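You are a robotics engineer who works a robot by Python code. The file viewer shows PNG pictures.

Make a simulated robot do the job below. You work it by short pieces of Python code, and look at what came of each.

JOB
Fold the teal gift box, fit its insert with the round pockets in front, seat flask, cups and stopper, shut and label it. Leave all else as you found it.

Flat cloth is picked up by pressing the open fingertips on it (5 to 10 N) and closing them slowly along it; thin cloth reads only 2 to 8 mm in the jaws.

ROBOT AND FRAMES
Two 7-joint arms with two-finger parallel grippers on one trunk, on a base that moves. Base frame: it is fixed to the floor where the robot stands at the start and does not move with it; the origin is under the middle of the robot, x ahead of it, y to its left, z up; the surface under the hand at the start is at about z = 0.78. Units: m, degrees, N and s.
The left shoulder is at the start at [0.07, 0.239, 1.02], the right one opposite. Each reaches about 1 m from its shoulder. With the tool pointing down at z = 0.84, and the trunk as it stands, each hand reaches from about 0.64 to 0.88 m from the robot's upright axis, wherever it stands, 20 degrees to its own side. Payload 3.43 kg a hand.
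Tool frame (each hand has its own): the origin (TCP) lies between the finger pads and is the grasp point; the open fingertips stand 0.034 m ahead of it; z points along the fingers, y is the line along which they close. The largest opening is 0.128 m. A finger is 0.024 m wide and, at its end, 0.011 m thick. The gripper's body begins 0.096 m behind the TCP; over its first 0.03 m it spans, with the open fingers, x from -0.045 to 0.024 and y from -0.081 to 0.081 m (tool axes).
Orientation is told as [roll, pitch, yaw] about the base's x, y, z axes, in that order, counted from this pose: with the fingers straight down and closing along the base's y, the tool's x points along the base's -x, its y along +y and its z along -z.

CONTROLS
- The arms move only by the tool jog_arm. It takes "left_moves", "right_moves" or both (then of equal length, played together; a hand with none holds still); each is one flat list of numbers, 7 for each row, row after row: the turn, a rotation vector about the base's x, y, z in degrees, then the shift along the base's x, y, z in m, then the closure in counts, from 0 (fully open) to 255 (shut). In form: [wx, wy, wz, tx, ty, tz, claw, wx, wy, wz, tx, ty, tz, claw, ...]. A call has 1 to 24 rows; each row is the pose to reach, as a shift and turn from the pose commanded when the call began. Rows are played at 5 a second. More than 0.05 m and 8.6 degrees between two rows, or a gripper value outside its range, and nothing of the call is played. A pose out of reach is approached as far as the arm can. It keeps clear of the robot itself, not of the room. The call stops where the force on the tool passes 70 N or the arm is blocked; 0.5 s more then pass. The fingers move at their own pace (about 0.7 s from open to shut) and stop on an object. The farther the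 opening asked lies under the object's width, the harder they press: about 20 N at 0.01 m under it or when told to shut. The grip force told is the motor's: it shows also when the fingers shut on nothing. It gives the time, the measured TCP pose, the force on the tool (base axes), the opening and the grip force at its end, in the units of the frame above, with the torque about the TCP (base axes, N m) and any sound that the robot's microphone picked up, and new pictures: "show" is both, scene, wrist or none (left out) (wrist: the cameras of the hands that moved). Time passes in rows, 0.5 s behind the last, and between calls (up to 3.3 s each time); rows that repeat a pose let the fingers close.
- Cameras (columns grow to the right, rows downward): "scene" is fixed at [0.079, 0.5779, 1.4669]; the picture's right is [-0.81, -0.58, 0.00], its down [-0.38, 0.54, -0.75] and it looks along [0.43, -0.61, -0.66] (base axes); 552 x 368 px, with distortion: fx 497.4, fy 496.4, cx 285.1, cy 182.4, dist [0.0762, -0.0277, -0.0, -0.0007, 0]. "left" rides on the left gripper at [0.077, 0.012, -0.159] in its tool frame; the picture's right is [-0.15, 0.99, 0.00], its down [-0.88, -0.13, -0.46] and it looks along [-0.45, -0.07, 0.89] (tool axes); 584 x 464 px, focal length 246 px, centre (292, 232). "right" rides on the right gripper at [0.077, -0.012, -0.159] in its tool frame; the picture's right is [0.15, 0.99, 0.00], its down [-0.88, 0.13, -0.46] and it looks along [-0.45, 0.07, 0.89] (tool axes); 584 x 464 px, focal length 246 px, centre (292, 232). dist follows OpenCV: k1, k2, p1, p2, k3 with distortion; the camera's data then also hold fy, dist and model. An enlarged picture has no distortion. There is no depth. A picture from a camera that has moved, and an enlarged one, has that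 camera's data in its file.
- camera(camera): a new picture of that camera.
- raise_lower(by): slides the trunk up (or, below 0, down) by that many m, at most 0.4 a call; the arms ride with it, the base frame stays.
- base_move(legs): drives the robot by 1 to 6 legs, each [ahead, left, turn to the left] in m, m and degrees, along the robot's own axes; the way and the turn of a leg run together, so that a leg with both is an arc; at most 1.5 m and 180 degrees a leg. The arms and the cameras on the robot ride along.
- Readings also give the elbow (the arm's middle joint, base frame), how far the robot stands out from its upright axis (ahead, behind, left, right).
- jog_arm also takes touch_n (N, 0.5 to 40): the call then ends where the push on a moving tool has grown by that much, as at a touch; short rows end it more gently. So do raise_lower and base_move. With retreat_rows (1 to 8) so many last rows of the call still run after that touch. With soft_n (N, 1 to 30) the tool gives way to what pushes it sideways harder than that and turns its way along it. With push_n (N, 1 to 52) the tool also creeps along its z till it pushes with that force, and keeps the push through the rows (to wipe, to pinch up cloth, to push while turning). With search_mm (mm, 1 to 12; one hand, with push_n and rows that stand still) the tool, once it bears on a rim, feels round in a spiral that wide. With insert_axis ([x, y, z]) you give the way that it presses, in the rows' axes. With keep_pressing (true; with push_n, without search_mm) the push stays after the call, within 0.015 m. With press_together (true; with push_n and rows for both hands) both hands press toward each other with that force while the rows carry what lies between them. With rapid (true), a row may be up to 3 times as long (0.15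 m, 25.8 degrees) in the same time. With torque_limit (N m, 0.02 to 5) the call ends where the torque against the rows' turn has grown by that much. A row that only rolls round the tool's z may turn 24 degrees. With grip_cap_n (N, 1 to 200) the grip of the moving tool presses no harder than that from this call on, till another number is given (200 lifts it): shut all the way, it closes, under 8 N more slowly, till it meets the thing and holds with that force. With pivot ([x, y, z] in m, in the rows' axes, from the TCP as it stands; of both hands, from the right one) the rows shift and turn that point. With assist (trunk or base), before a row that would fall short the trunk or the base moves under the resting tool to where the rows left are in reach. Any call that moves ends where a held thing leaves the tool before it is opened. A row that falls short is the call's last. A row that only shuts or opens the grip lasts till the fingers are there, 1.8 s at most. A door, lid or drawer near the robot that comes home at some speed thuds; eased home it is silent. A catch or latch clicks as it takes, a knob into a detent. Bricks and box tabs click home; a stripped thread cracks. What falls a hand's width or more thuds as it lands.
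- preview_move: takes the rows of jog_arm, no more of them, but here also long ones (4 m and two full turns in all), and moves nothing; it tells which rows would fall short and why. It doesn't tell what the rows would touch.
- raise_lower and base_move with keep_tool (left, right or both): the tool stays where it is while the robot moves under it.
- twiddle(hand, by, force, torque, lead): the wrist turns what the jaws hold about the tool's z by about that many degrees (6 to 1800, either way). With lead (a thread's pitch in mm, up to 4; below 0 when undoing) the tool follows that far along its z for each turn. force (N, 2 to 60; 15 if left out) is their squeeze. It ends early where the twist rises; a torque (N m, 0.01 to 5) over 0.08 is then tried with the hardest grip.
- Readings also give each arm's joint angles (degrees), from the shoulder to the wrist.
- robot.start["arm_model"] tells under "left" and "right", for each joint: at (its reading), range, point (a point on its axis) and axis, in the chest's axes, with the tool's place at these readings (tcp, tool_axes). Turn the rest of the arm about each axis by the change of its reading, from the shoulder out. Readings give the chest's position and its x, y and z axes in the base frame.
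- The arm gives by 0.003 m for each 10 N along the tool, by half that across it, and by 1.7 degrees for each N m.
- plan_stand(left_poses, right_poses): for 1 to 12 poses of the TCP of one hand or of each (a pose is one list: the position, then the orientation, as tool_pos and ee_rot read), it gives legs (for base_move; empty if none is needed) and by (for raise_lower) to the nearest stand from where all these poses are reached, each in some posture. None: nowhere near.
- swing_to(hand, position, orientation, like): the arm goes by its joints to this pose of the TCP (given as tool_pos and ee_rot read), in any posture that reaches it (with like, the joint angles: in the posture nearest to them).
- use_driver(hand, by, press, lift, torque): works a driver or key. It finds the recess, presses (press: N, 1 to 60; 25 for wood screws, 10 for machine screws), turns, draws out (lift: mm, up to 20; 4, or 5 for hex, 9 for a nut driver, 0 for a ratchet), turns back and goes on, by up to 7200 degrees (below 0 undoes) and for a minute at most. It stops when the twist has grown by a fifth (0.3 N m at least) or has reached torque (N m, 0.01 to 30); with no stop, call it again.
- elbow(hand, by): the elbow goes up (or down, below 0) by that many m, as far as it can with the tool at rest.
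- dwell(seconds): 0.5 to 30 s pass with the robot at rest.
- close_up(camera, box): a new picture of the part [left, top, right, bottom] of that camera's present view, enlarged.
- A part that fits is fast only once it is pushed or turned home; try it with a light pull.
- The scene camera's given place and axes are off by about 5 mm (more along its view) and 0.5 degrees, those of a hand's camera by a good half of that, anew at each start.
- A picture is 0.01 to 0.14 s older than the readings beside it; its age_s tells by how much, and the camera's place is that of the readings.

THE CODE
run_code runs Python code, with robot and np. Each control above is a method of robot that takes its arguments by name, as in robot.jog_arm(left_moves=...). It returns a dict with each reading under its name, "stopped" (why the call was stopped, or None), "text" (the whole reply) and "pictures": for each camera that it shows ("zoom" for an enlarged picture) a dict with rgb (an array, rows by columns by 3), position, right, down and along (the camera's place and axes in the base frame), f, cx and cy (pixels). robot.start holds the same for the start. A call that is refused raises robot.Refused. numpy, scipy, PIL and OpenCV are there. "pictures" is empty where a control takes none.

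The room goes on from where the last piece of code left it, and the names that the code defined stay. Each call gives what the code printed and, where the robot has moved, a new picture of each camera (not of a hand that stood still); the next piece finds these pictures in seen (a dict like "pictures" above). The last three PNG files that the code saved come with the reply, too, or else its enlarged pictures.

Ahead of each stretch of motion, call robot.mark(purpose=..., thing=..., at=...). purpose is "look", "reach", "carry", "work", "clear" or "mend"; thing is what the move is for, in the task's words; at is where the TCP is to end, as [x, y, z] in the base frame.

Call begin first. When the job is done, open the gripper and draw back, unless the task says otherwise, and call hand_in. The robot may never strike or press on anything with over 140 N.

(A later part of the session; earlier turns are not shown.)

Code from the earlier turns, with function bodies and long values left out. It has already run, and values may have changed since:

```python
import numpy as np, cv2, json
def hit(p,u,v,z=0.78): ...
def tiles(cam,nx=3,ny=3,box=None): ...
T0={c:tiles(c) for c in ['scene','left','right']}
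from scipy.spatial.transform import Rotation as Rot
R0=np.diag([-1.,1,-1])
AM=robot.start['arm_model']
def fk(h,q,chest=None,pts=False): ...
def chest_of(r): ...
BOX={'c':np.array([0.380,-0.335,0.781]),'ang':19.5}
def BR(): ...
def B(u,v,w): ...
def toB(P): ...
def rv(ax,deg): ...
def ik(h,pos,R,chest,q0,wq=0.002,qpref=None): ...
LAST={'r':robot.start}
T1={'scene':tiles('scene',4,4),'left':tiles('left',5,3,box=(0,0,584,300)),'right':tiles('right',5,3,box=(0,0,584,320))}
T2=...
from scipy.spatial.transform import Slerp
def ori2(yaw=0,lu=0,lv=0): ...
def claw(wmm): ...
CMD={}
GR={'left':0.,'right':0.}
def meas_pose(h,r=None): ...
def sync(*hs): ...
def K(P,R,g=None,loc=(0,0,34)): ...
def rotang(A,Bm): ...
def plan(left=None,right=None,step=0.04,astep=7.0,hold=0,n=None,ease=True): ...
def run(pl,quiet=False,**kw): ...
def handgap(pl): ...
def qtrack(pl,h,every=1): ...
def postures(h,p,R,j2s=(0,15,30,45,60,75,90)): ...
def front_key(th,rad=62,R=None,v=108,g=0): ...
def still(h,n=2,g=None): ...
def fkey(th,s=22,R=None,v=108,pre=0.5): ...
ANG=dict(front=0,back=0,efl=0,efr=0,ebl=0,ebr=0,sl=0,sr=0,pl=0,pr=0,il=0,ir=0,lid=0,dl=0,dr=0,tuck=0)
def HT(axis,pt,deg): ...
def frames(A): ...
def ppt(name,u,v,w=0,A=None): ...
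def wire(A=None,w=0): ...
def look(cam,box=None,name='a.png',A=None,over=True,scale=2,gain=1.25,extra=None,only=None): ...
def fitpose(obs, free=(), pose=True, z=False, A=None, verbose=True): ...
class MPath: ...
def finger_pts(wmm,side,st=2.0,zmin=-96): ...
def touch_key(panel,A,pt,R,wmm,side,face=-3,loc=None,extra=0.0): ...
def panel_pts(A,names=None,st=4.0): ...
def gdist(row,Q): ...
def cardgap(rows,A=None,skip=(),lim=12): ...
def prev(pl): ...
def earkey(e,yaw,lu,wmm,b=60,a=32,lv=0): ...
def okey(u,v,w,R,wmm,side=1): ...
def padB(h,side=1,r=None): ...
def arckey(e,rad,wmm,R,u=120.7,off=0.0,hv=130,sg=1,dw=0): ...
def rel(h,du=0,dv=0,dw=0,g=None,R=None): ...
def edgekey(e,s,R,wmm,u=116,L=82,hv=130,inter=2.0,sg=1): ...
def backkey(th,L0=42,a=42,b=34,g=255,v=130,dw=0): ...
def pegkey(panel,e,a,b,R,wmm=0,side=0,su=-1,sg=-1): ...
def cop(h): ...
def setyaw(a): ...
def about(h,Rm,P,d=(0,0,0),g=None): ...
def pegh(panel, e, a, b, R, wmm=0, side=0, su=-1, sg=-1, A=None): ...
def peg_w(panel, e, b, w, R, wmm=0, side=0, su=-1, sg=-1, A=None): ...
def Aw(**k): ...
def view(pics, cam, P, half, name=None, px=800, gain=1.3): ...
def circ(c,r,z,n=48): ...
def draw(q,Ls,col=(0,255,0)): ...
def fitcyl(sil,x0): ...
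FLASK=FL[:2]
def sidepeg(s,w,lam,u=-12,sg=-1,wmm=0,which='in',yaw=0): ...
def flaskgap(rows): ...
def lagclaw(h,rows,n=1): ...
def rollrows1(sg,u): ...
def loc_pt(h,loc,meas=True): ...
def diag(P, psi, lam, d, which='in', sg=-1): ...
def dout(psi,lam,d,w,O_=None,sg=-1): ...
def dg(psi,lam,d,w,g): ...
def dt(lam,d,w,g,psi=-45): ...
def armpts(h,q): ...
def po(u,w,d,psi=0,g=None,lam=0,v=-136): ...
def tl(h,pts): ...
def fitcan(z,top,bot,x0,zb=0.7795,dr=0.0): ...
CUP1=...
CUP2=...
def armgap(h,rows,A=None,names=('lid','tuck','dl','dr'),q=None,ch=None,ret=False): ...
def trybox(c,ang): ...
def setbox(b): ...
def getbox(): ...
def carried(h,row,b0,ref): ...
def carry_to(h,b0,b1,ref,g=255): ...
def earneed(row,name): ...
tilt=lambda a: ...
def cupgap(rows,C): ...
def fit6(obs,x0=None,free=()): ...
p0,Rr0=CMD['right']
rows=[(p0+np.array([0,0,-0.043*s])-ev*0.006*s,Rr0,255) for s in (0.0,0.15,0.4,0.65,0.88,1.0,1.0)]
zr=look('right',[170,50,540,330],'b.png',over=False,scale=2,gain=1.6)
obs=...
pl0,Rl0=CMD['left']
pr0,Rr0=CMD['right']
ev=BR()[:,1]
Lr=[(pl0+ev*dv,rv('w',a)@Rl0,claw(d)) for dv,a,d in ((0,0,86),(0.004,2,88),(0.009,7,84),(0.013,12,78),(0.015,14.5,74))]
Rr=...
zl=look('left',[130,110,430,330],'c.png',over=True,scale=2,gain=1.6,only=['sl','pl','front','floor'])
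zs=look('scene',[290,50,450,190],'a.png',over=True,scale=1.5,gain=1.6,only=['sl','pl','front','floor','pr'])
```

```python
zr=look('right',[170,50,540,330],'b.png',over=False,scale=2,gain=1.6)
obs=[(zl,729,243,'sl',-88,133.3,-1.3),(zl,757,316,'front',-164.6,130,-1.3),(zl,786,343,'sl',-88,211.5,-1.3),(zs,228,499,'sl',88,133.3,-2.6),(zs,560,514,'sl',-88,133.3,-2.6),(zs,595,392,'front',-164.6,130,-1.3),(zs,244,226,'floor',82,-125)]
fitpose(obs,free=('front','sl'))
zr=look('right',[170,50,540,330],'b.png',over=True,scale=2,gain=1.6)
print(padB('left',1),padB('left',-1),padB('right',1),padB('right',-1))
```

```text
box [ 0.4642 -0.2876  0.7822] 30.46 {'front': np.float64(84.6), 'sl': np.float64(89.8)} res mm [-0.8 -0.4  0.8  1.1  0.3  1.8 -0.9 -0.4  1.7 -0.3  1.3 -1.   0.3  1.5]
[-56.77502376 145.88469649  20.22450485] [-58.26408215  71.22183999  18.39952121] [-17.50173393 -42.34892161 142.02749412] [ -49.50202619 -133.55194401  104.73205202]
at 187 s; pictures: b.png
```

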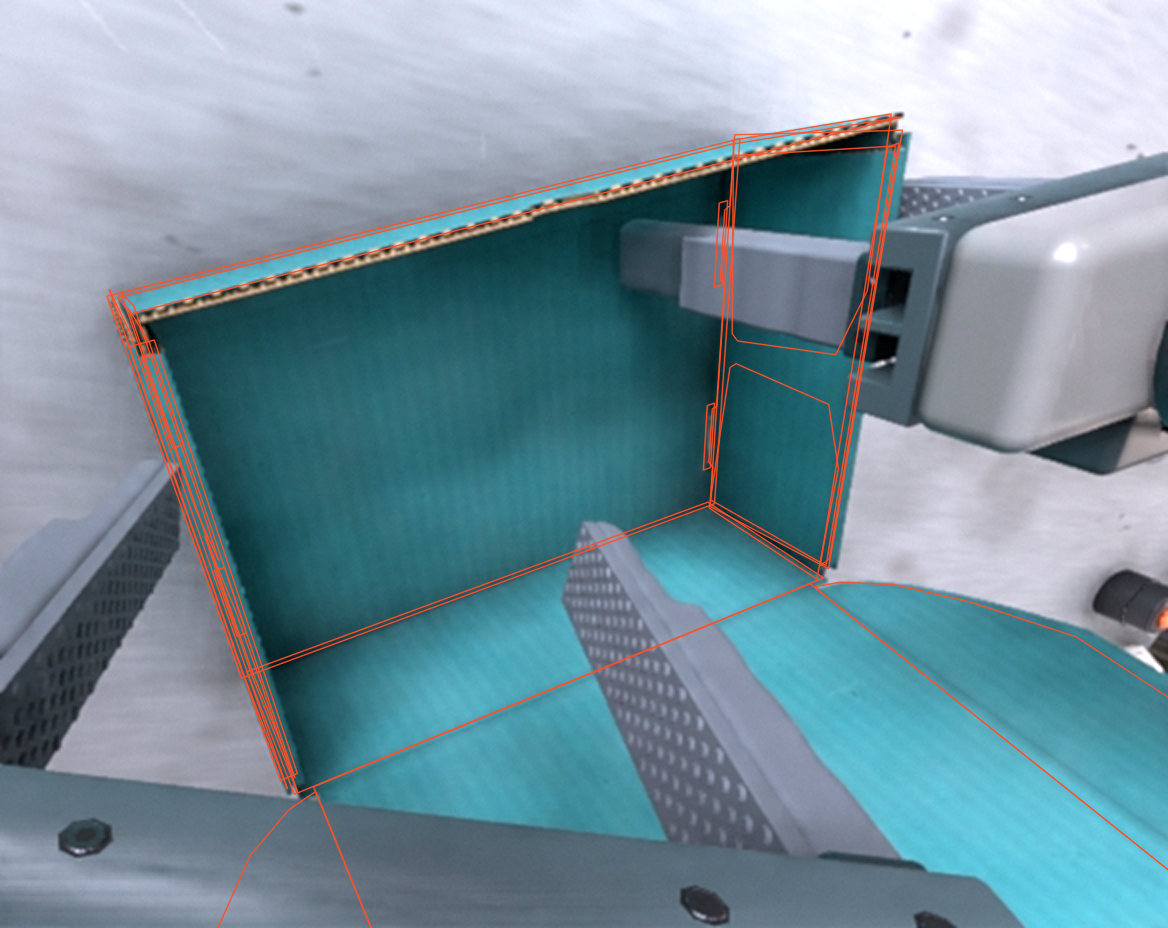

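```python
CUR=getbox();NEW=dict(c=np.array([0.455,-0.285,0.7822]),ang=8.5)
Rv=ori2(0,0,0)
Lc=[K(B(-57,v,20),Rv,claw(d)) for v,d in ((119,68),(127,50),(130,30),(130,16),(130,5.5),(130,5.5))]
ref=Lc[-1];kL=carry_to('left',CUR,NEW,ref,claw(5.5))
sv=CMD['left'],GR['left'];CMD['left']=ref[:2];GR['left']=ref[2];Lm=plan(left=[kL],astep=5)['left'];CMD['left'],GR['left']=sv
Lr=Lc+Lm+[kL]*3
setbox(NEW);Rq=ori2(0,0,-40)
keysR=[K(B(15,-40,128),ori2(0,0,-26),255),K(B(42,80,112),ori2(0,0,-38),255,loc=(0,-11,34)),K(B(43,121,91),Rq,255,loc=(0,-11,34))]
Rr=plan(right=keysR,n=len(Lr)-7)['right'];Rr=[(*CMD['right'],claw(d)) for d in (104,104,104,104,104,104,90)]+Rr
pl={'left':Lr,'right':Rr};n=len(Lr);print(n,len(Rr),handgap(pl))
ql=qr=None
for i in range(n):
    setbox(CUR if i<6 else carried('left',Lr[i],CUR,ref))
    ol,qs=armgap('left',[Lr[i]],q=ql,ret=True);ql=qs[0];orr,qs=armgap('right',[Rr[i]],q=qr,ret=True);qr=qs[0]
    PP=panel_pts(ANG,st=8);print(i,round(BOX['ang']),ol,orr,{k:round(gdist(Rr[i],Q)) for k,Q in PP.items() if gdist(Rr[i],Q)<22})
setbox(CUR)
```

```text
15 15 [66, 74, 77, 77, 77, 77, 84, 79, 78, 78, 48, 34, 31, 27, 23]
0 30 [(125, 30, 0)] [(177, 34, 0)] {}
1 30 [(127, 29, 0)] [(177, 35, 0)] {}
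2 30 [(127, 28, 0)] [(177, 35, 0)] {}
3 30 [(127, 28, 0)] [(177, 35, 0)] {}
4 30 [(127, 28, 0)] [(177, 35, 0)] {}
5 30 [(127, 28, 0)] [(177, 36, 0)] {}
6 28 [(131, 29, 0)] [(169, 36, 0)] {}
7 23 [(137, 29, 0)] [(152, 36, 0)] {}
8 19 [(141, 30, 0)] [(132, 36, 0)] {}
9 14 [(141, 31, 0)] [(114, 36, 0)] {}
10 11 [(141, 32, 0)] [(85, 39, 0)] {}
11 9 [(141, 32, 0)] [(65, 42, 0)] {}
12 8 [(141, 32, 0)] [(53, 46, 0)] {}
13 8 [(141, 32, 0)] [(48, 47, 0)] {}
14 8 [(141, 32, 0)] [(46, 45, 0)] {'lid': 20, 'ebl': 17, 'sl': 19, 'pl': 14, 'il': 14}
at 187 s; pictures: none, as the robot has not moved
```

```python
robot.mark(purpose='mend',thing='teal gift box (turn it square; reach the top of its left wall)',at=[float(x) for x in Lr[-1][0]])
r=run(pl);setbox(NEW)
print(padB('left',1),padB('left',-1),loc_pt('right',(0,-11,34)))
ex=[np.array([B(-20,v,w),B(70,v,w)]) for v,w in ((134.6,77.5),(125.4,79.5))]
z2=look('right',[250,160,330,225],'b.png',over=False,scale=1.5,gain=1.7,extra=ex)
z1=look('right',[190,100,330,240],'a.png',over=True,scale=1.5,gain=2.2,only=['floor'])
zl=look('left',[270,165,330,230],'c.png',over=False,scale=1,gain=1.7)
```

```text
t 191.8 stopped: None
  left tcp [0.3785, -0.1628, 0.8361] rot [-0.1, 0.0, 8.7] tipB [-10.6 151.   19.9] F_B [1.  0.2 0.3] w 0.0091 g 6.7 q [87, 25, -119, 113, -106, 64, -87]
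  right tcp [0.4816, -0.1711, 0.9069] rot [39.7, 0.0, 8.3] tipB [ 82.2 111.7  98.5] F_B [1.7 0.3 0. ] w 0.0001 g 15.1 q [55, 21, -66, 95, -104, 65, -119]
  > left joints allow a turn about the tool's z of: [90.0, -290.0]
  > right joints allow a turn about the tool's z of: [310.0, -50.0]
  > stops so far: 1, the hardest at 77 N
[-57.61307881 136.655783    19.89211054] [-57.58131393 127.5558523   19.90799303] [ 43.18958147 121.97180644  91.51396914]
at 192 s; pictures: scene, right, left, b.png, a.png, c.png
```

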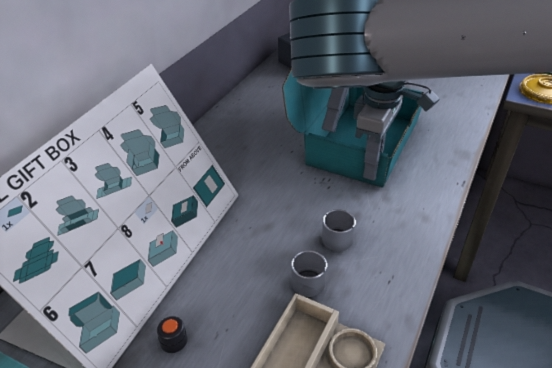

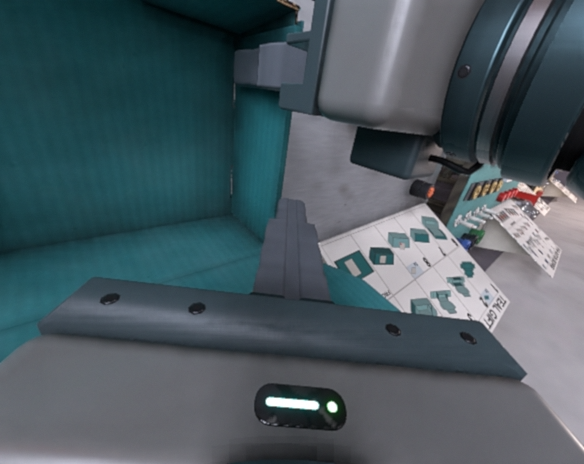

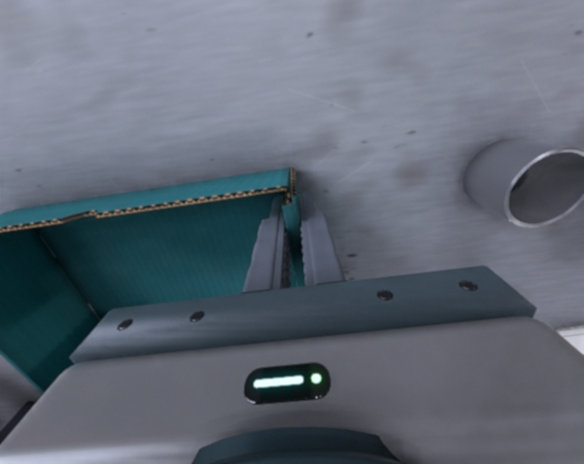

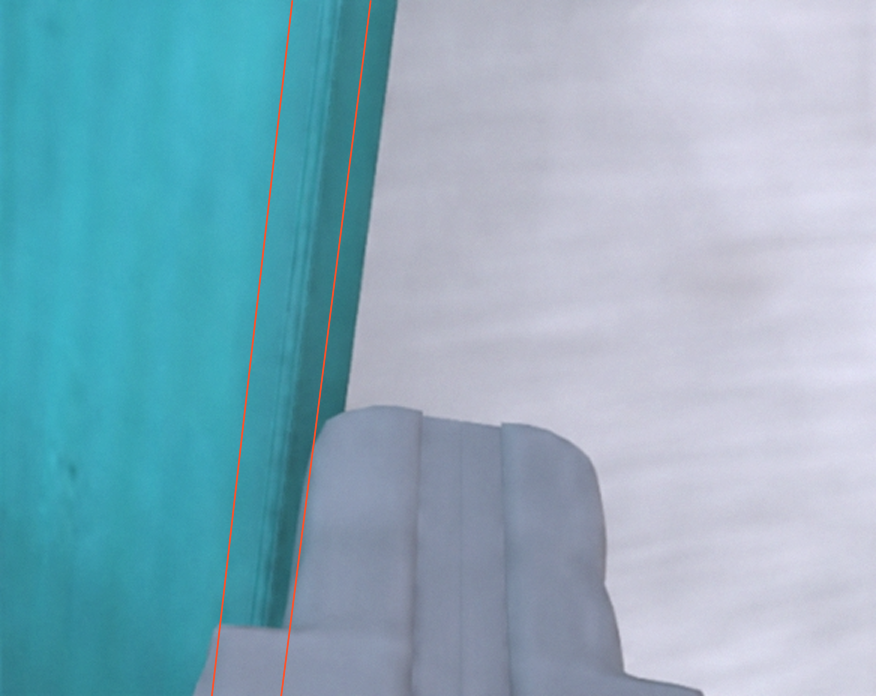

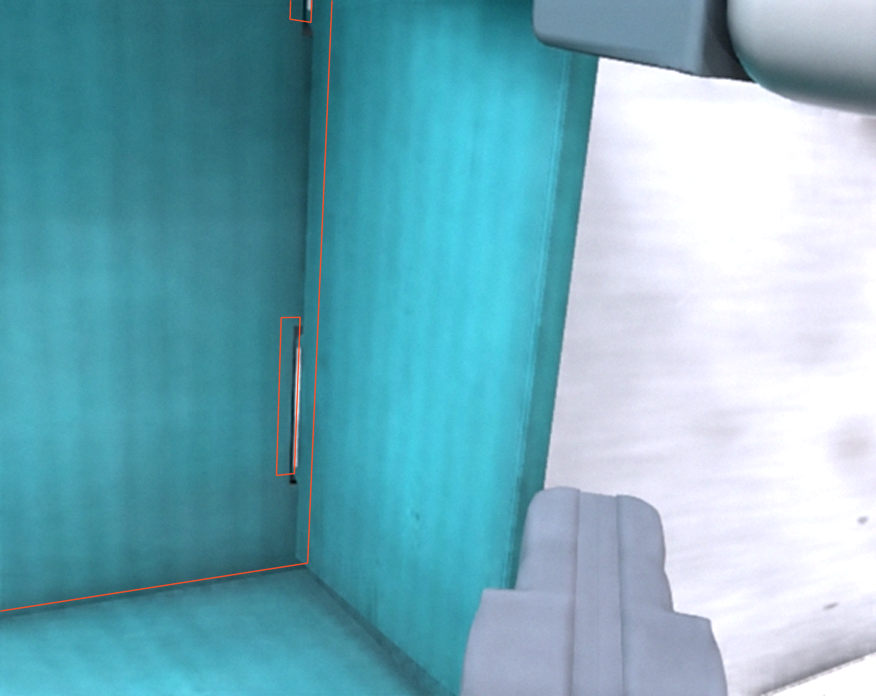

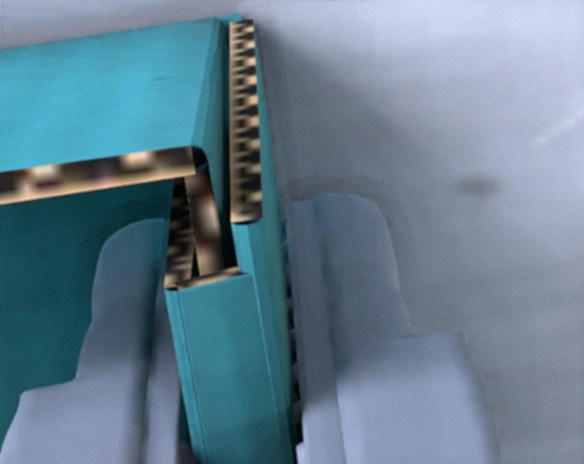

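```python
BOX['c']=BOX['c']+BR()@np.array([0.001,0.0025,0])
rows=[K(B(42,v,w),Rq,255,loc=(0,-11,34)) for v,w in ((121.5,85),(122,79),(122,73),(122,68),(121.5,63),(121,59),(121,57),(121,57),(121,57))]
print(handgap({'right':rows}))
robot.mark(purpose='work',thing='top of the left side wall of the teal gift box',at=[float(x) for x in rows[-1][0]])
r=run({'right':rows})
print(padB('left',1),padB('left',-1),loc_pt('right',(0,-11,34)))
z2=look('right',[250,160,330,225],'b.png',over=False,scale=1,gain=1.7)
z1=look('right',[200,150,270,215],'a.png',over=False,scale=1.5,gain=2.2)
zl=look('left',[270,165,330,230],'c.png',over=False,scale=1,gain=1.7)
```

```text
[23, 22, 18, 14, 10, 9, 8, 8, 8]
t 193.7 stopped: None
  left tcp [0.3785, -0.1631, 0.836] rot [0.1, -0.1, 8.7] tipB [-58.6 129.4  19.8] F_B [ 3.1 -0.3 -1.1] w 0.0094 g 7.0 q [87, 25, -119, 112, -106, 64, -88]
  right tcp [0.4816, -0.1666, 0.8884] rot [41.6, 0.1, 8.5] tipB [ 42.8 133.2  80.8] F_B [-3.2  0.9 30.3] w 0.0001 g 14.6 q [53, 21, -66, 92, -103, 63, -123]
  > right joints allow a turn about the tool's z of: [320.0, -50.0]
  > heard: click, click
  > stops so far: 1, the hardest at 77 N
[-58.59903311 134.12796579  19.8083066 ] [-58.5661924  124.72803748  19.79190054] [ 42.75133457 125.01546012  73.47172643]
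at 194 s; pictures: scene, right, b.png, a.png, c.png
```

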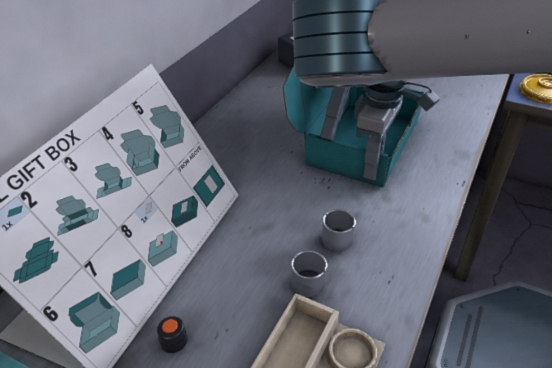

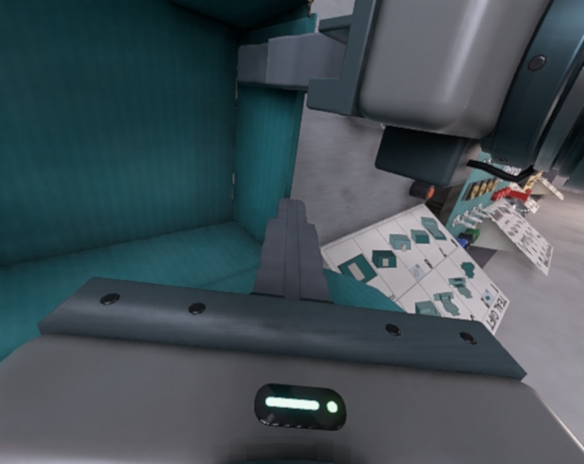

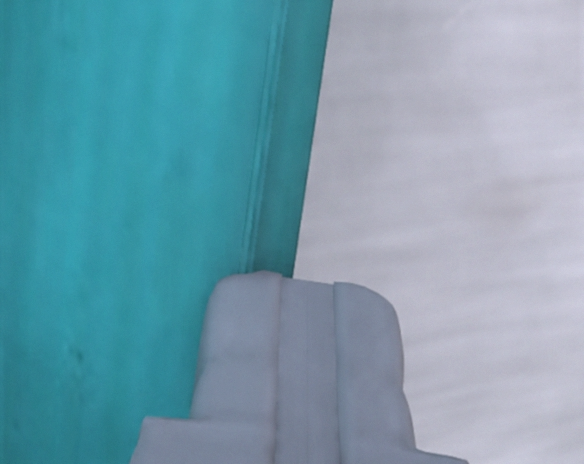

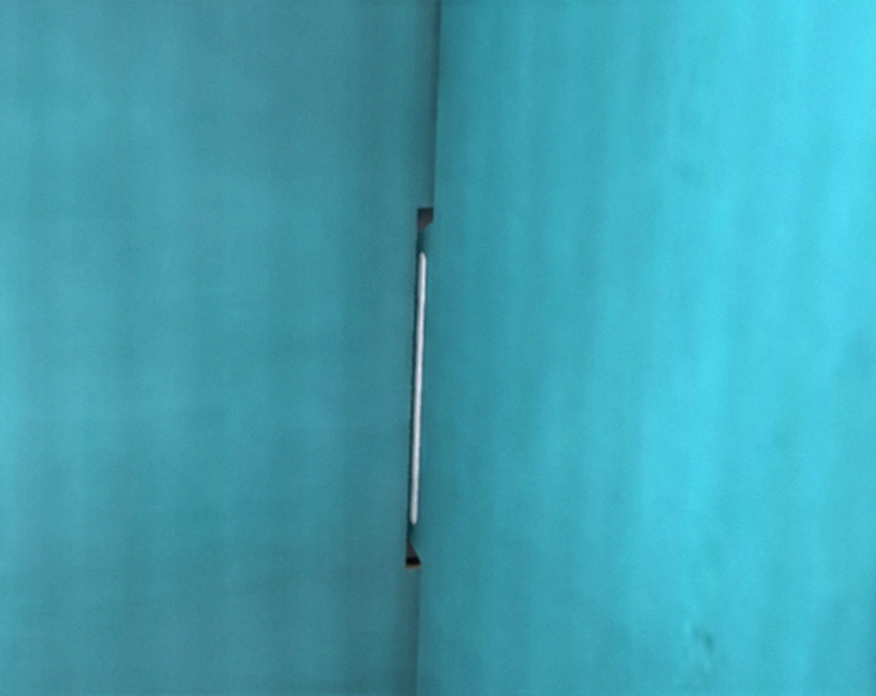

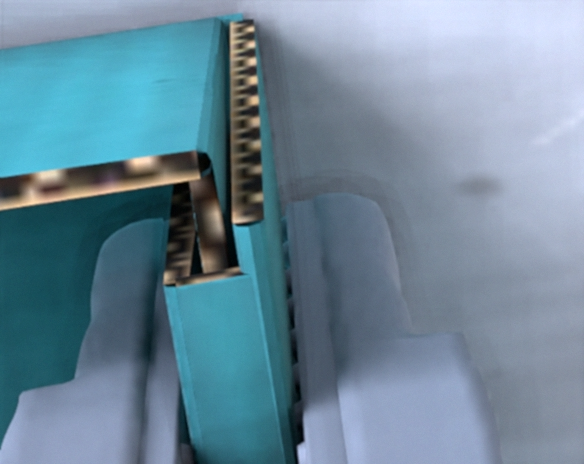

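```python
TS=tiles('scene',4,4,box=(0,60,245,368))
# plane of the sheet from its earlier known corners is not needed: show enlarged parts
z1=look('scene',[0,190,140,368],'a.png',over=False,scale=2,gain=1.2)
z2=look('scene',[100,90,245,300],'b.png',over=False,scale=2,gain=1.2)
zi=look('scene',[245,288,395,368],'c.png',over=False,scale=2,gain=1.2)
```

```text
at 194 s; pictures: a.png, b.png, c.png
```

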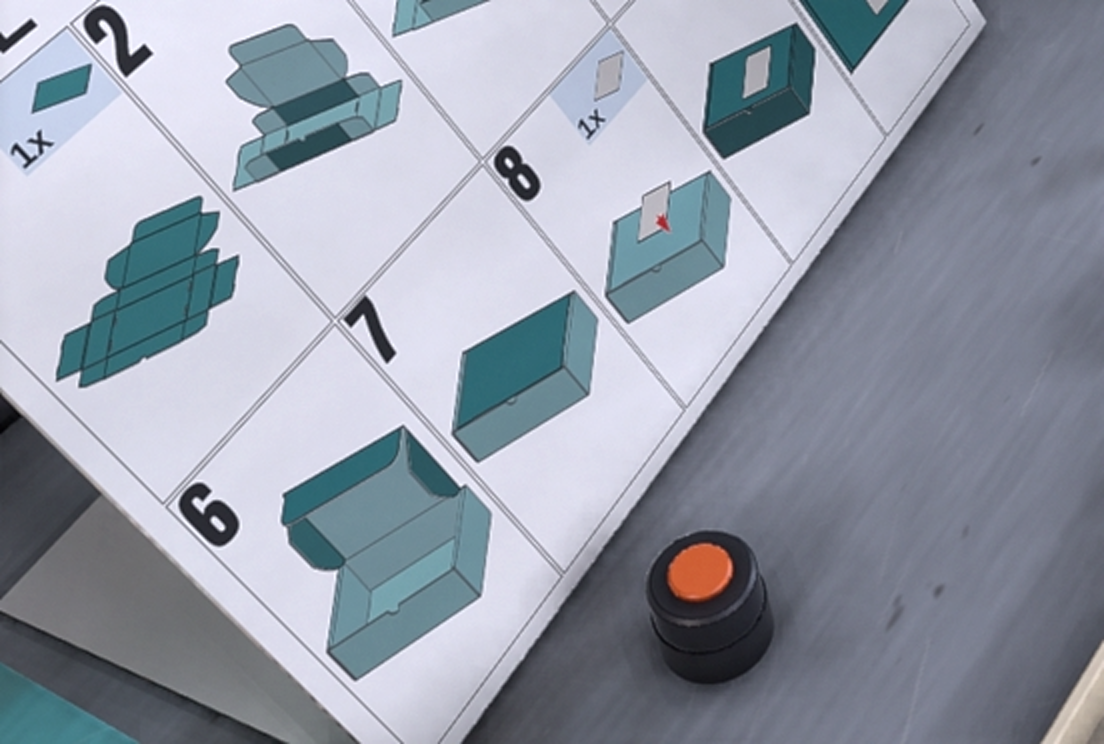

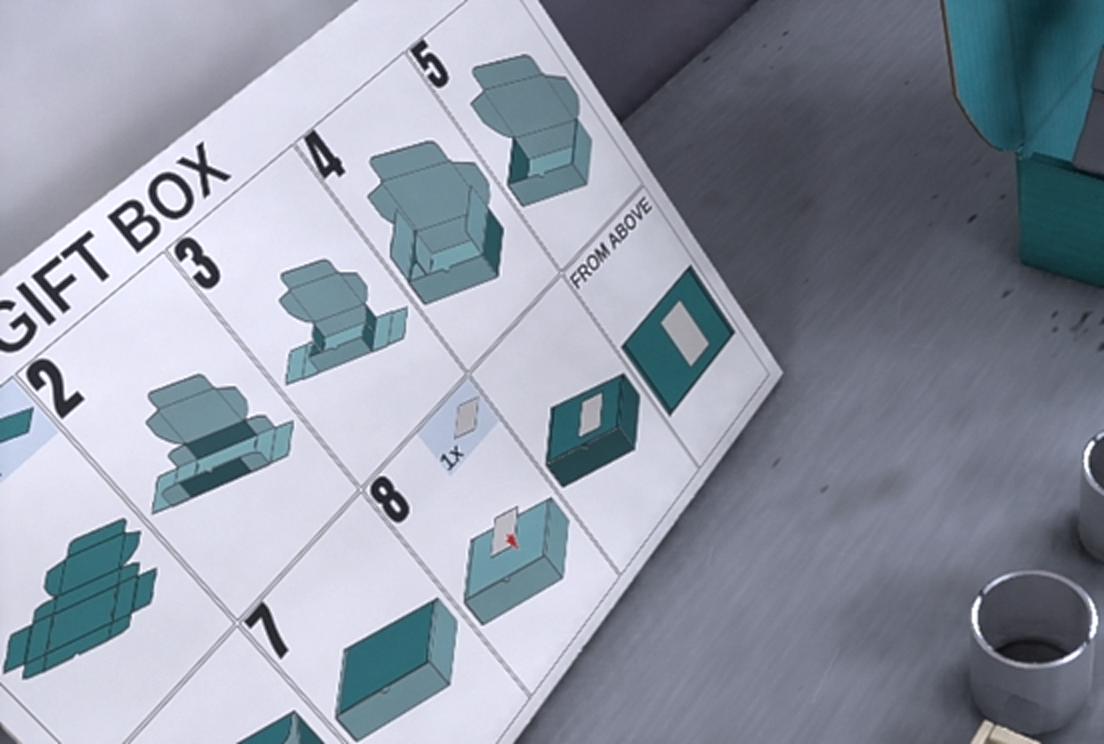

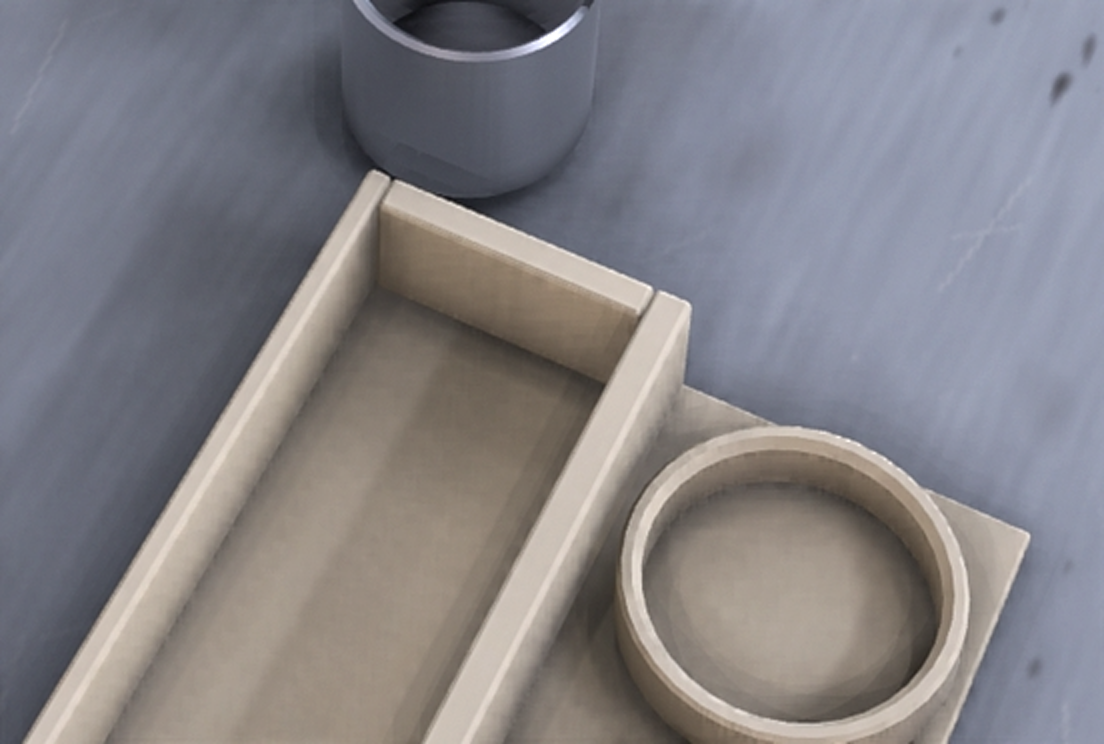

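```python
def H2(z,x,y,zz): return hit(z,x/z['scale'],y/z['scale'],zz)
# base plate corner (top face) and the divider's foot and top give the heights
for zb in (0.7825,0.7855,0.7885):
    foot=H2(zi,684,385,zb);c1=H2(zi,1029,535,zb)
    # height at which the divider's top corner lies above its foot
    best=min(np.arange(0.79,0.84,0.0005),key=lambda zz:np.linalg.norm(H2(zi,691,305,zz)[:2]-foot[:2]))
    print('plate',zb,'foot',foot.round(4),'corner',c1.round(4),'top',round(best,4))
    P={k:H2(zi,*v,best) for k,v in dict(back_r=(373,169),div_r=(691,305),div_r2=(656,290),back_l=(24,742),div_l=(446,742),div_l2=(424,742)).items()}
    e=(P['back_l']-P['back_r'])[:2];e/=np.linalg.norm(e);a=np.degrees(np.arctan2(-e[0],e[1]));eu=np.array([e[1],-e[0]])
    print('  ang',round(a,1),{k:np.round([(v[:2]-P['back_r'][:2])@eu*1000,(v[:2]-P['back_r'][:2])@e*1000],1).tolist() for k,v in {**P,'c1':c1,'front_l':H2(zi,942,742,zb)}.items()},P['back_r'].round(4))
rg=fitcan(zi,[(616,580),(970,610),(780,425),(680,690),(900,715),(660,470),(915,480)],[],[0.24,0.25,0.035,0.025]) if False else None
ch=chest_of(LAST['r']);print(ch)
```

```text
plate 0.7825 foot [0.2643 0.165  0.7825] corner [0.1883 0.1553 0.7825] top 0.8115
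  ang 7.4 {'back_r': [0.0, 0.0], 'div_r': [-73.8, 0.3], 'div_r2': [-65.9, 0.3], 'back_l': [-0.0, 146.3], 'div_l': [-70.4, 110.0], 'div_l2': [-66.7, 111.9], 'c1': [-150.8, 0.5], 'front_l': [-150.5, 51.2]} [0.3379 0.1742 0.8115]
plate 0.7855 foot [0.2635 0.1668 0.7855] corner [0.1878 0.1572 0.7855] top 0.8145
  ang 7.4 {'back_r': [0.0, 0.0], 'div_r': [-73.4, 0.3], 'div_r2': [-65.6, 0.3], 'back_l': [-0.0, 145.7], 'div_l': [-70.1, 109.5], 'div_l2': [-66.4, 111.4], 'c1': [-150.1, 0.4], 'front_l': [-149.8, 50.9]} [0.3367 0.176  0.8145]
plate 0.7885 foot [0.2626 0.1686 0.7885] corner [0.1873 0.159  0.7885] top 0.8175
  ang 7.4 {'back_r': [0.0, 0.0], 'div_r': [-73.1, 0.3], 'div_r2': [-65.3, 0.3], 'back_l': [0.0, 145.0], 'div_l': [-69.7, 109.0], 'div_l2': [-66.1, 110.8], 'c1': [-149.4, 0.3], 'front_l': [-149.1, 50.6]} [0.3355 0.1779 0.8175]
(array([-0.0918, -0.3296,  1.2701]), array([[ 9.888e-01, -1.491e-01,  1.800e-03],
       [ 1.491e-01,  9.888e-01,  1.000e-04],
       [-1.800e-03,  2.000e-04,  1.000e+00]]))
at 194 s; pictures: none, as the robot has not moved
```

```python
print(AM['right']['range'])
def side_R(az,pitch):
    h=np.array([np.cos(np.radians(az)),np.sin(np.radians(az)),0]);z=h*np.cos(np.radians(pitch))-np.array([0,0,np.sin(np.radians(pitch))])
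    x=np.array([0,0,1.])-z*z[2];x/=np.linalg.norm(x);return np.c_[x,np.cross(z,x),z]
q0=np.array(LAST['r']['right_joint angles'])
def track(h,keys,q,p0=None):
    sv=CMD[h];CMD[h]=p0 or CMD[h];rows=plan(**{h:keys},ease=False)[h];CMD[h]=sv;worst=1e9;we=0;qs=[]
    for p,R,g in rows:
        q,ep,er,mg=ik(h,p,R,ch,q,wq=0.02);worst=min(worst,mg);we=max(we,ep*1000+er);qs.append(q)
    return qs,round(worst),round(we),len(rows)
Pf=np.r_[FLASK,0.7795+0.105]
for az in (-40,-20,0,20,45):
    for pitch in (0,15,30):
        R=side_R(az,pitch);g=(Pf-R[:,2]*0.026,R,0);pre=(g[0]-R[:,2]*0.07,R,0)
        qs,m1,e1,n1=track('right',[K(B(0,-100,200),ori2(0,0,-30),0),pre,g],q0)
        Rf=BR()@rv('v',-5)@rv('u',-pitch)@rv('w',-90)@R0
        fin=(B(45,0,150)-Rf[:,2]*0.026,Rf,0);fin2=(B(45,0,45)-Rf[:,2]*0.026,Rf,0)
        qs2,m2,e2,n2=track('right',[(g[0]+np.array([0,0,0.08]),R,0),fin,fin2],qs[-1],p0=g[:2])
        P=fk('right',qs[-1],ch,True)[2]
        print(az,pitch,'grasp q',qs[-1].round().astype(int).tolist(),m1,e1,n1,'elbow',P[3].round(2),'| place',qs2[-1].round().astype(int).tolist(),m2,e2,n2)
```

```text
[[-66.0, 170.0], [-23.0, 147.0], [-147.0, 147.0], [2.0, 144.0], [-164.0, 164.0], [-115.0, 115.0], [-172.0, 172.0]]
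-40 0 grasp q [82, 21, -146, 99, -147, 114, -171] 1 49 33 elbow [ 0.42 -0.63  1.19] | place [136, -22, -146, 132, -163, 24, -171] 1 322 27
-40 15 grasp q [85, 23, -146, 107, -146, 112, -171] 1 64 32 elbow [ 0.43 -0.64  1.21] | place [137, -22, -146, 129, -163, 14, -171] 1 331 27
-40 30 grasp q [91, 26, -146, 113, -146, 102, -171] 1 72 31 elbow [ 0.42 -0.67  1.25] | place [137, -22, -146, 126, -163, 4, -171] 1 344 27
-20 0 grasp q [-4, 6, 3, 106, -61, -29, -116] 24 0 35 elbow [ 0.02 -0.6   0.84] | place [105, 1, -146, 99, 86, -33, -171] 1 16 26
-20 15 grasp q [82, 27, -146, 109, -163, 114, -171] 1 74 34 elbow [ 0.41 -0.68  1.19] | place [137, -22, -146, 129, -163, 14, -171] 1 331 26
-20 30 grasp q [87, 30, -146, 115, -162, 104, -171] 1 94 33 elbow [ 0.41 -0.7   1.23] | place [137, -22, -146, 126, -163, 4, -171] 1 344 26
0 0 grasp q [-9, 21, 2, 107, -39, -15, -120] 29 0 32 elbow [ 0.   -0.71  0.87] | place [105, 1, -146, 99, 86, -33, -171] 1 16 24
0 15 grasp q [18, 62, -55, 115, -33, -55, -81] 18 0 33 elbow [ 0.15 -0.9   1.07] | place [102, -4, -141, 93, 90, -53, -171] 1 20 24
0 30 grasp q [8, -3, 30, 118, -163, 68, -23] 1 3 34 elbow [ 0.1  -0.54  0.85] | place [81, -1, -113, 76, -103, 95, -7] 1 4 24
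20 0 grasp q [-10, 37, -2, 99, -22, 5, -122] 32 0 31 elbow [ 0.02 -0.81  0.93] | place [105, 1, -146, 99, 86, -33, -171] 1 17 22
20 15 grasp q [-4, 58, -21, 108, -19, -15, -106] 27 0 31 elbow [ 0.08 -0.9   1.03] | place [102, -4, -141, 93, 90, -53, -171] 1 20 22
20 30 grasp q [-3, 45, -2, 112, -141, 42, 8] 22 0 31 elbow [ 0.07 -0.85  0.97] | place [80, -1, -111, 76, -104, 96, -7] 6 0 22
45 0 grasp q [2, 53, -20, 81, -8, 36, -122] 32 0 28 elbow [ 0.1  -0.88  1.01] | place [105, 1, -146, 99, 86, -33, -171] 1 17 21
45 15 grasp q [10, 66, -35, 91, -11, 21, -111] 32 0 28 elbow [ 0.12 -0.93  1.09] | place [80, 9, -106, 87, -106, 86, -7] 22 0 21
45 30 grasp q [35, 75, -63, 97, -45, 13, -69] 32 0 28 elbow [ 0.16 -0.94  1.16] | place [82, -1, -114, 76, -102, 94, -7] 13 0 21
at 194 s; pictures: none, as the robot has not moved
```

```python
print([(n,{k:(len(v),np.round(v[0]['position'],2).tolist()) for k,v in T.items()}) for n,T in (('T0',T0),('T1',T1),('T2',T2))])
z=look('scene',[470,0,552,130],'a.png',over=False,scale=1.5,gain=1.3)
try:
    q=view(T2['right'],'right',[0.1,-0.9,0.8],0.7,'b.png')
    q=view(T0['right'],'right',[0.1,-0.9,0.8],0.7,'c.png')
except Exception as e: print(e)
```

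```text
[('T0', {'scene': (9, [0.08, 0.58, 1.47]), 'left': (9, [0.47, -0.07, 1.17]), 'right': (9, [0.27, -0.4, 1.11])}), ('T1', {'scene': (16, [0.08, 0.58, 1.47]), 'left': (15, [0.47, -0.08, 1.42]), 'right': (15, [0.27, -0.4, 1.35])}), ('T2', {'scene': (20, [0.08, 0.58, 1.47]), 'left': (15, [0.38, -0.33, 1.42]), 'right': (12, [0.23, -0.69, 1.36])})]
at 194 s; pictures: a.png, b.png, c.png
```

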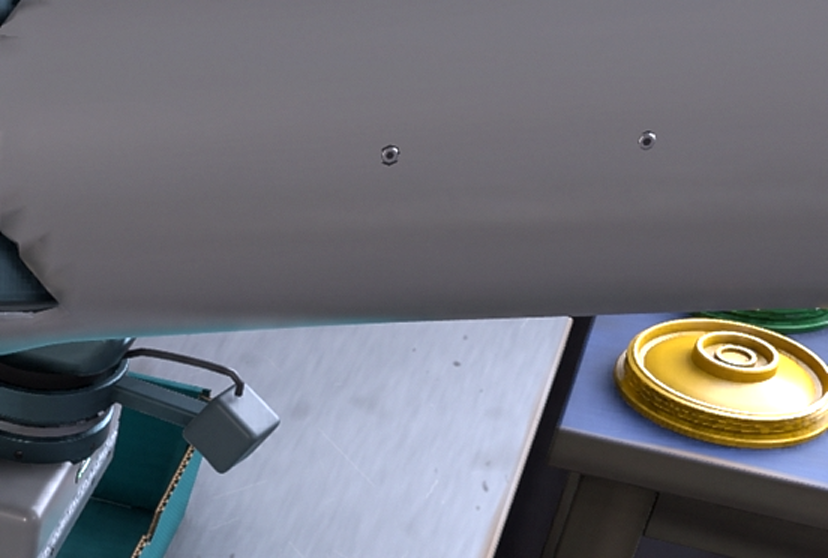

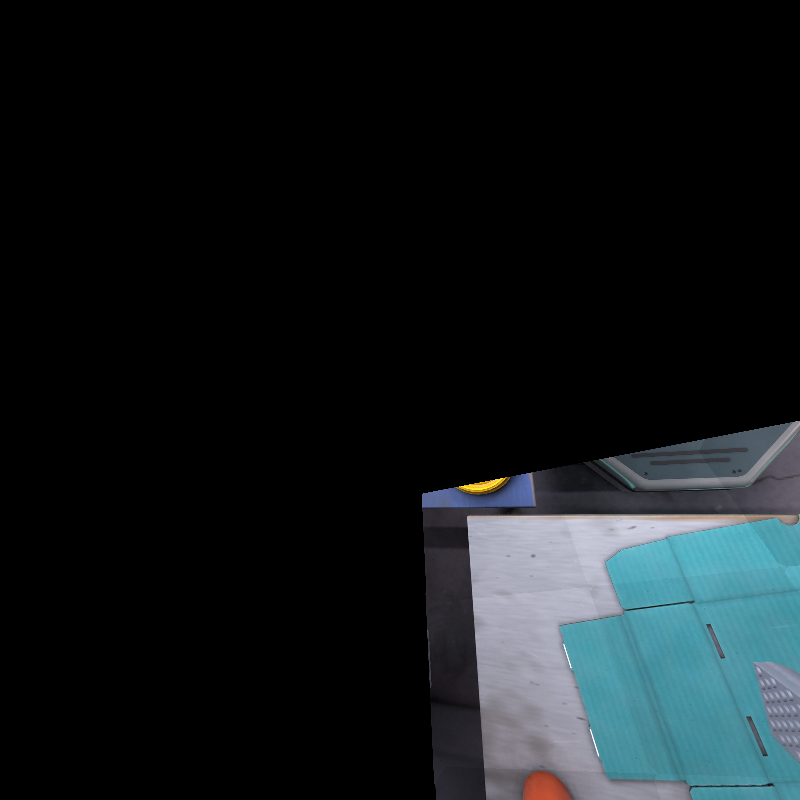

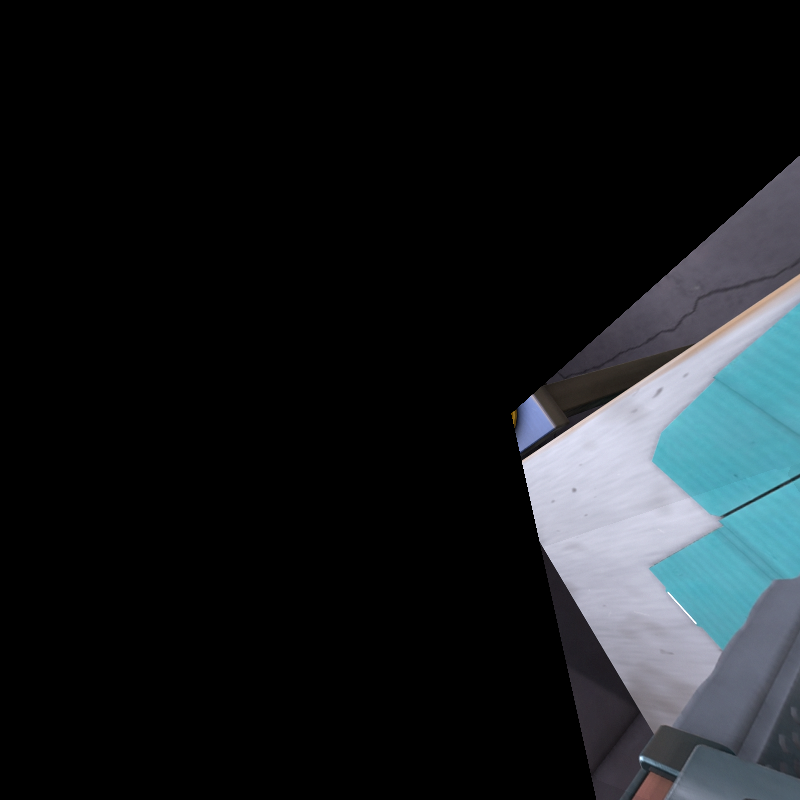

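```python
def lay(w,pitch,lam=7,u=45,v=0,back=0.026):
    Rf=BR()@rv('v',-lam)@rv('u',-pitch)@rv('w',-90)@R0
    return (B(u,v,w)-Rf[:,2]*back,Rf,0)
for pitch in (0,10,20):
    f2=lay(45,pitch);qf,ep,er,mg=ik('right',f2[0],f2[1],ch,[58,30,-72,100,-104,80,-20],wq=0.02)
    print('pitch',pitch,'lay q',qf.round(),round(mg))
    for az in (20,35,50,65):
        R=side_R(az,pitch);g=(Pf-R[:,2]*0.026,R,0);pre=(g[0]-R[:,2]*0.07,R,0)
        qs,m,e,n=track('right',[lay(150,pitch,u=20),(g[0]+np.array([0,0,0.08]),R,0),g,pre],qf,p0=f2[:2])
        P=fk('right',qs[-1],ch,True)[2]
        print('   ',az,'pre q',qs[-1].round().astype(int).tolist(),'grasp',qs[-3].round().astype(int).tolist(),m,e,n,'elbow',P[3].round(2),'wrist',P[5].round(2),'min j6',round(min(q[5] for q in qs)))
```

```text
pitch 0 lay q [  65.   20.  -83.   96. -120.   88.  -15.] 27
    20 pre q [-21, 43, -1, 106, -138, -10, -2] grasp [-9, 41, -5, 101, -144, -5, 3] 1 0 23 elbow [-0.03 -0.86  0.97] wrist [ 0.29 -0.76  0.88] min j6 -10
    35 pre q [-2, 70, -40, 93, -128, -38, 8] grasp [7, 63, -41, 91, -133, -29, 11] 21 0 22 elbow [ 0.09 -0.94  1.1 ] wrist [ 0.33 -0.84  0.88] min j6 -38
    50 pre q [-5, 49, 0, 77, -28, 53, -108] grasp [3, 47, -7, 78, -32, 46, -105] 21 0 21 elbow [ 0.06 -0.87  0.99] wrist [ 0.38 -0.91  0.88] min j6 19
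    65 pre q [16, 54, -24, 54, -21, 75, -113] grasp [19, 51, -26, 60, -23, 67, -111] 22 0 21 elbow [ 0.16 -0.87  1.03] wrist [ 0.46 -0.95  0.88] min j6 36
pitch 10 lay q [  68.   14.  -88.   91. -120.   95.  -12.] 20
    20 pre q [-22, 44, 5, 114, -144, 9, 7] grasp [-9, 43, -3, 107, -151, 11, 13] 1 0 23 elbow [-0.03 -0.86  0.97] wrist [ 0.29 -0.76  0.94] min j6 9
    35 pre q [-11, 73, -27, 101, -130, -21, 11] grasp [5, 66, -34, 97, -140, -13, 19] 16 0 22 elbow [ 0.07 -0.95  1.13] wrist [ 0.33 -0.84  0.94] min j6 -21
    50 pre q [-7, 61, -9, 85, -24, 41, -105] grasp [5, 58, -19, 85, -29, 35, -100] 17 0 21 elbow [ 0.07 -0.92  1.06] wrist [ 0.39 -0.9   0.94] min j6 17
    65 pre q [19, 64, -38, 65, -16, 63, -112] grasp [24, 60, -40, 69, -20, 56, -109] 17 0 21 elbow [ 0.16 -0.91  1.09] wrist [ 0.46 -0.95  0.94] min j6 35
pitch 20 lay q [  70.    8.  -94.   85. -119.  101.  -10.] 14
    20 pre q [-21, 52, 4, 119, -152, 23, 23] grasp [-6, 53, -10, 111, -159, 23, 31] 1 0 23 elbow [-0.   -0.9   1.01] wrist [ 0.3  -0.76  1.  ] min j6 22
    35 pre q [-13, 77, -19, 107, -136, -7, 21] grasp [11, 71, -40, 102, -145, -2, 29] 13 0 22 elbow [ 0.08 -0.96  1.16] wrist [ 0.34 -0.83  1.  ] min j6 -7
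    50 pre q [2, 76, -30, 92, -12, 29, -107] grasp [18, 69, -41, 90, -23, 25, -98] 13 0 21 elbow [ 0.1  -0.96  1.15] wrist [ 0.4  -0.89  1.  ] min j6 18
    65 pre q [31, 73, -55, 74, -16, 54, -108] grasp [35, 67, -57, 75, -20, 48, -104] 13 0 21 elbow [ 0.16 -0.94  1.15] wrist [ 0.47 -0.93  1.  ] min j6 36
at 194 s; pictures: none, as the robot has not moved
```

```python
def Rdown(yaw): return rv('w',yaw)@R0
ANG.update(pl=90,il=90,sl=90)
AZ=55;RF=side_R(AZ,3)
pl0,Rl0=CMD['left'];pm,Rm=meas_pose('right')
INS0=np.array([0.247,0.283])
keysL=[(pl0+np.array([0,0,0.035]),Rl0,claw(28)),(pl0+np.array([0,0,0.085]),Rl0,claw(28)),(np.array([0.335,-0.04,0.965]),Rdown(32),claw(28)),(np.array([0.262,0.22,0.955]),Rdown(85),claw(28)),(np.r_[INS0,0.93],Rdown(97.4),claw(28))]
pre=(Pf-RF[:,2]*0.100,RF,claw(100))
mid=Slerp([0,1],Rot.from_matrix([Rq,RF]))
keysR=[K(B(43,112,100),Rq,255,loc=(0,-11,34)),K(B(20,10,150),mid(0.12).as_matrix(),255),(np.array([0.43,-0.52,0.98]),mid(0.5).as_matrix(),claw(40)),(np.array([0.46,-0.70,0.93]),mid(0.88).as_matrix(),claw(100)),pre]
Rr=plan(right=keysR,astep=8)['right'];n=len(Rr)
Lr=plan(left=keysL,astep=8,n=n-3)['left'];Lr=[(pl0,Rl0,GR['left']),(pl0,Rl0,GR['left']),(pl0,Rl0,claw(28))]+[(p,R,claw(28)) for p,R,g in Lr]
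pl={'left':Lr,'right':Rr}
print(n,handgap(pl),flaskgap(Rr),cupgap(Lr,CUP1),cupgap(Lr,CUP2));cardgap(Lr,skip=('sl','il','pl','efl'),lim=15);print('R');cardgap(Rr,lim=15)
print(armgap('right',Rr[::2],ret=True));print(armgap('left',Lr[::3],ret=True));prev(pl)
print(max(np.linalg.norm(a[0]-b[0]) for h in pl for a,b in zip(pl[h][:-1],pl[h][1:])))
```

```text
20 [23, 29, 33, 33, 60, 100, 161, 224, 287, 355, 426, 498, 557, 611, 666, 722, 780, 831, 876, 900] 43 94 93
R
  row 0 {'ebl': 10, 'sl': 12, 'pl': 7, 'il': 7}
([(44, 44, 0), (59, 44, 0), (104, 39, 0), (153, 35, 0), (228, 33, 0), (309, 34, 0), (365, 41, 0), (418, 42, 0), (463, 46, 0), (458, 55, 0)], [[54, 21, -66, 92, -103, 64, -122], [53, 29, -62, 100, -97, 64, -118], [49, 39, -56, 105, -89, 62, -117], [40, 50, -49, 109, -77, 56, -117], [27, 60, -40, 111, -62, 50, -121], [11, 68, -28, 110, -44, 47, -128], [-2, 68, -19, 103, -31, 49, -131], [-11, 67, -11, 96, -21, 52, -130], [-15, 65, -8, 89, -13, 53, -126], [-2, 60, -15, 76, -15, 55, -117]])
([(142, 29, 0), (146, 31, 0), (179, 23, 0), (245, 16, 0), (300, 16, 0), (370, 21, 0), (438, 30, 0)], [[86, 25, -118, 111, -106, 65, -89], [87, 25, -116, 113, -104, 66, -89], [94, 33, -112, 121, -98, 71, -84], [98, 49, -112, 128, -96, 74, -76], [98, 64, -113, 128, -97, 75, -70], [98, 78, -112, 123, -97, 77, -67], [96, 86, -112, 114, -96, 75, -65]])
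20 rows; every row is in reach
0.0383958788157563
at 194 s; pictures: scene, z.png
```

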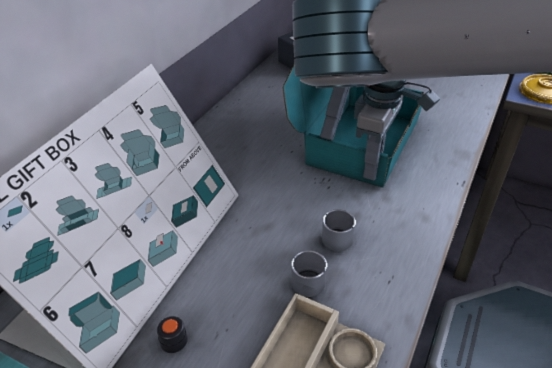

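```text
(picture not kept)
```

```python
robot.mark(purpose='reach',thing='insert',at=[float(x) for x in Lr[-1][0]])
r=run(pl)
zl=look('left',[110,30,480,320],'a.png',over=False,scale=2,gain=1.2)
zs=look('scene',[270,40,450,200],'b.png',over=True,scale=2,gain=1.4)
zr=look('right',None,'c.png',over=False,scale=1.5,gain=1.3)
```

```text
t 198.5 stopped: None
  left tcp [0.2481, 0.2839, 0.9308] rot [0.0, 0.0, 97.3] tipB [-121.5  590.7  114.6] F_B [-0.4  0.4 -0.5] w 0.0284 g 0.1 q [100, 87, -118, 112, -96, 74, -66]
  right tcp [0.5418, -0.7317, 0.8917] rot [-2.1, 87.1, -126.9] tipB [  42.1 -432.4  107.8] F_B [-0.4  0.7  0.3] w 0.0998 g 0.1 q [1, 60, -19, 74, -12, 54, -117]
  > left joints allow a turn about the tool's z of: [100.0, -230.0]
  > right joints allow a turn about the tool's z of: [320.0, -80.0]
  > stops so far: 1, the hardest at 77 N
at 199 s; pictures: scene, right, left, a.png, b.png, c.png
```

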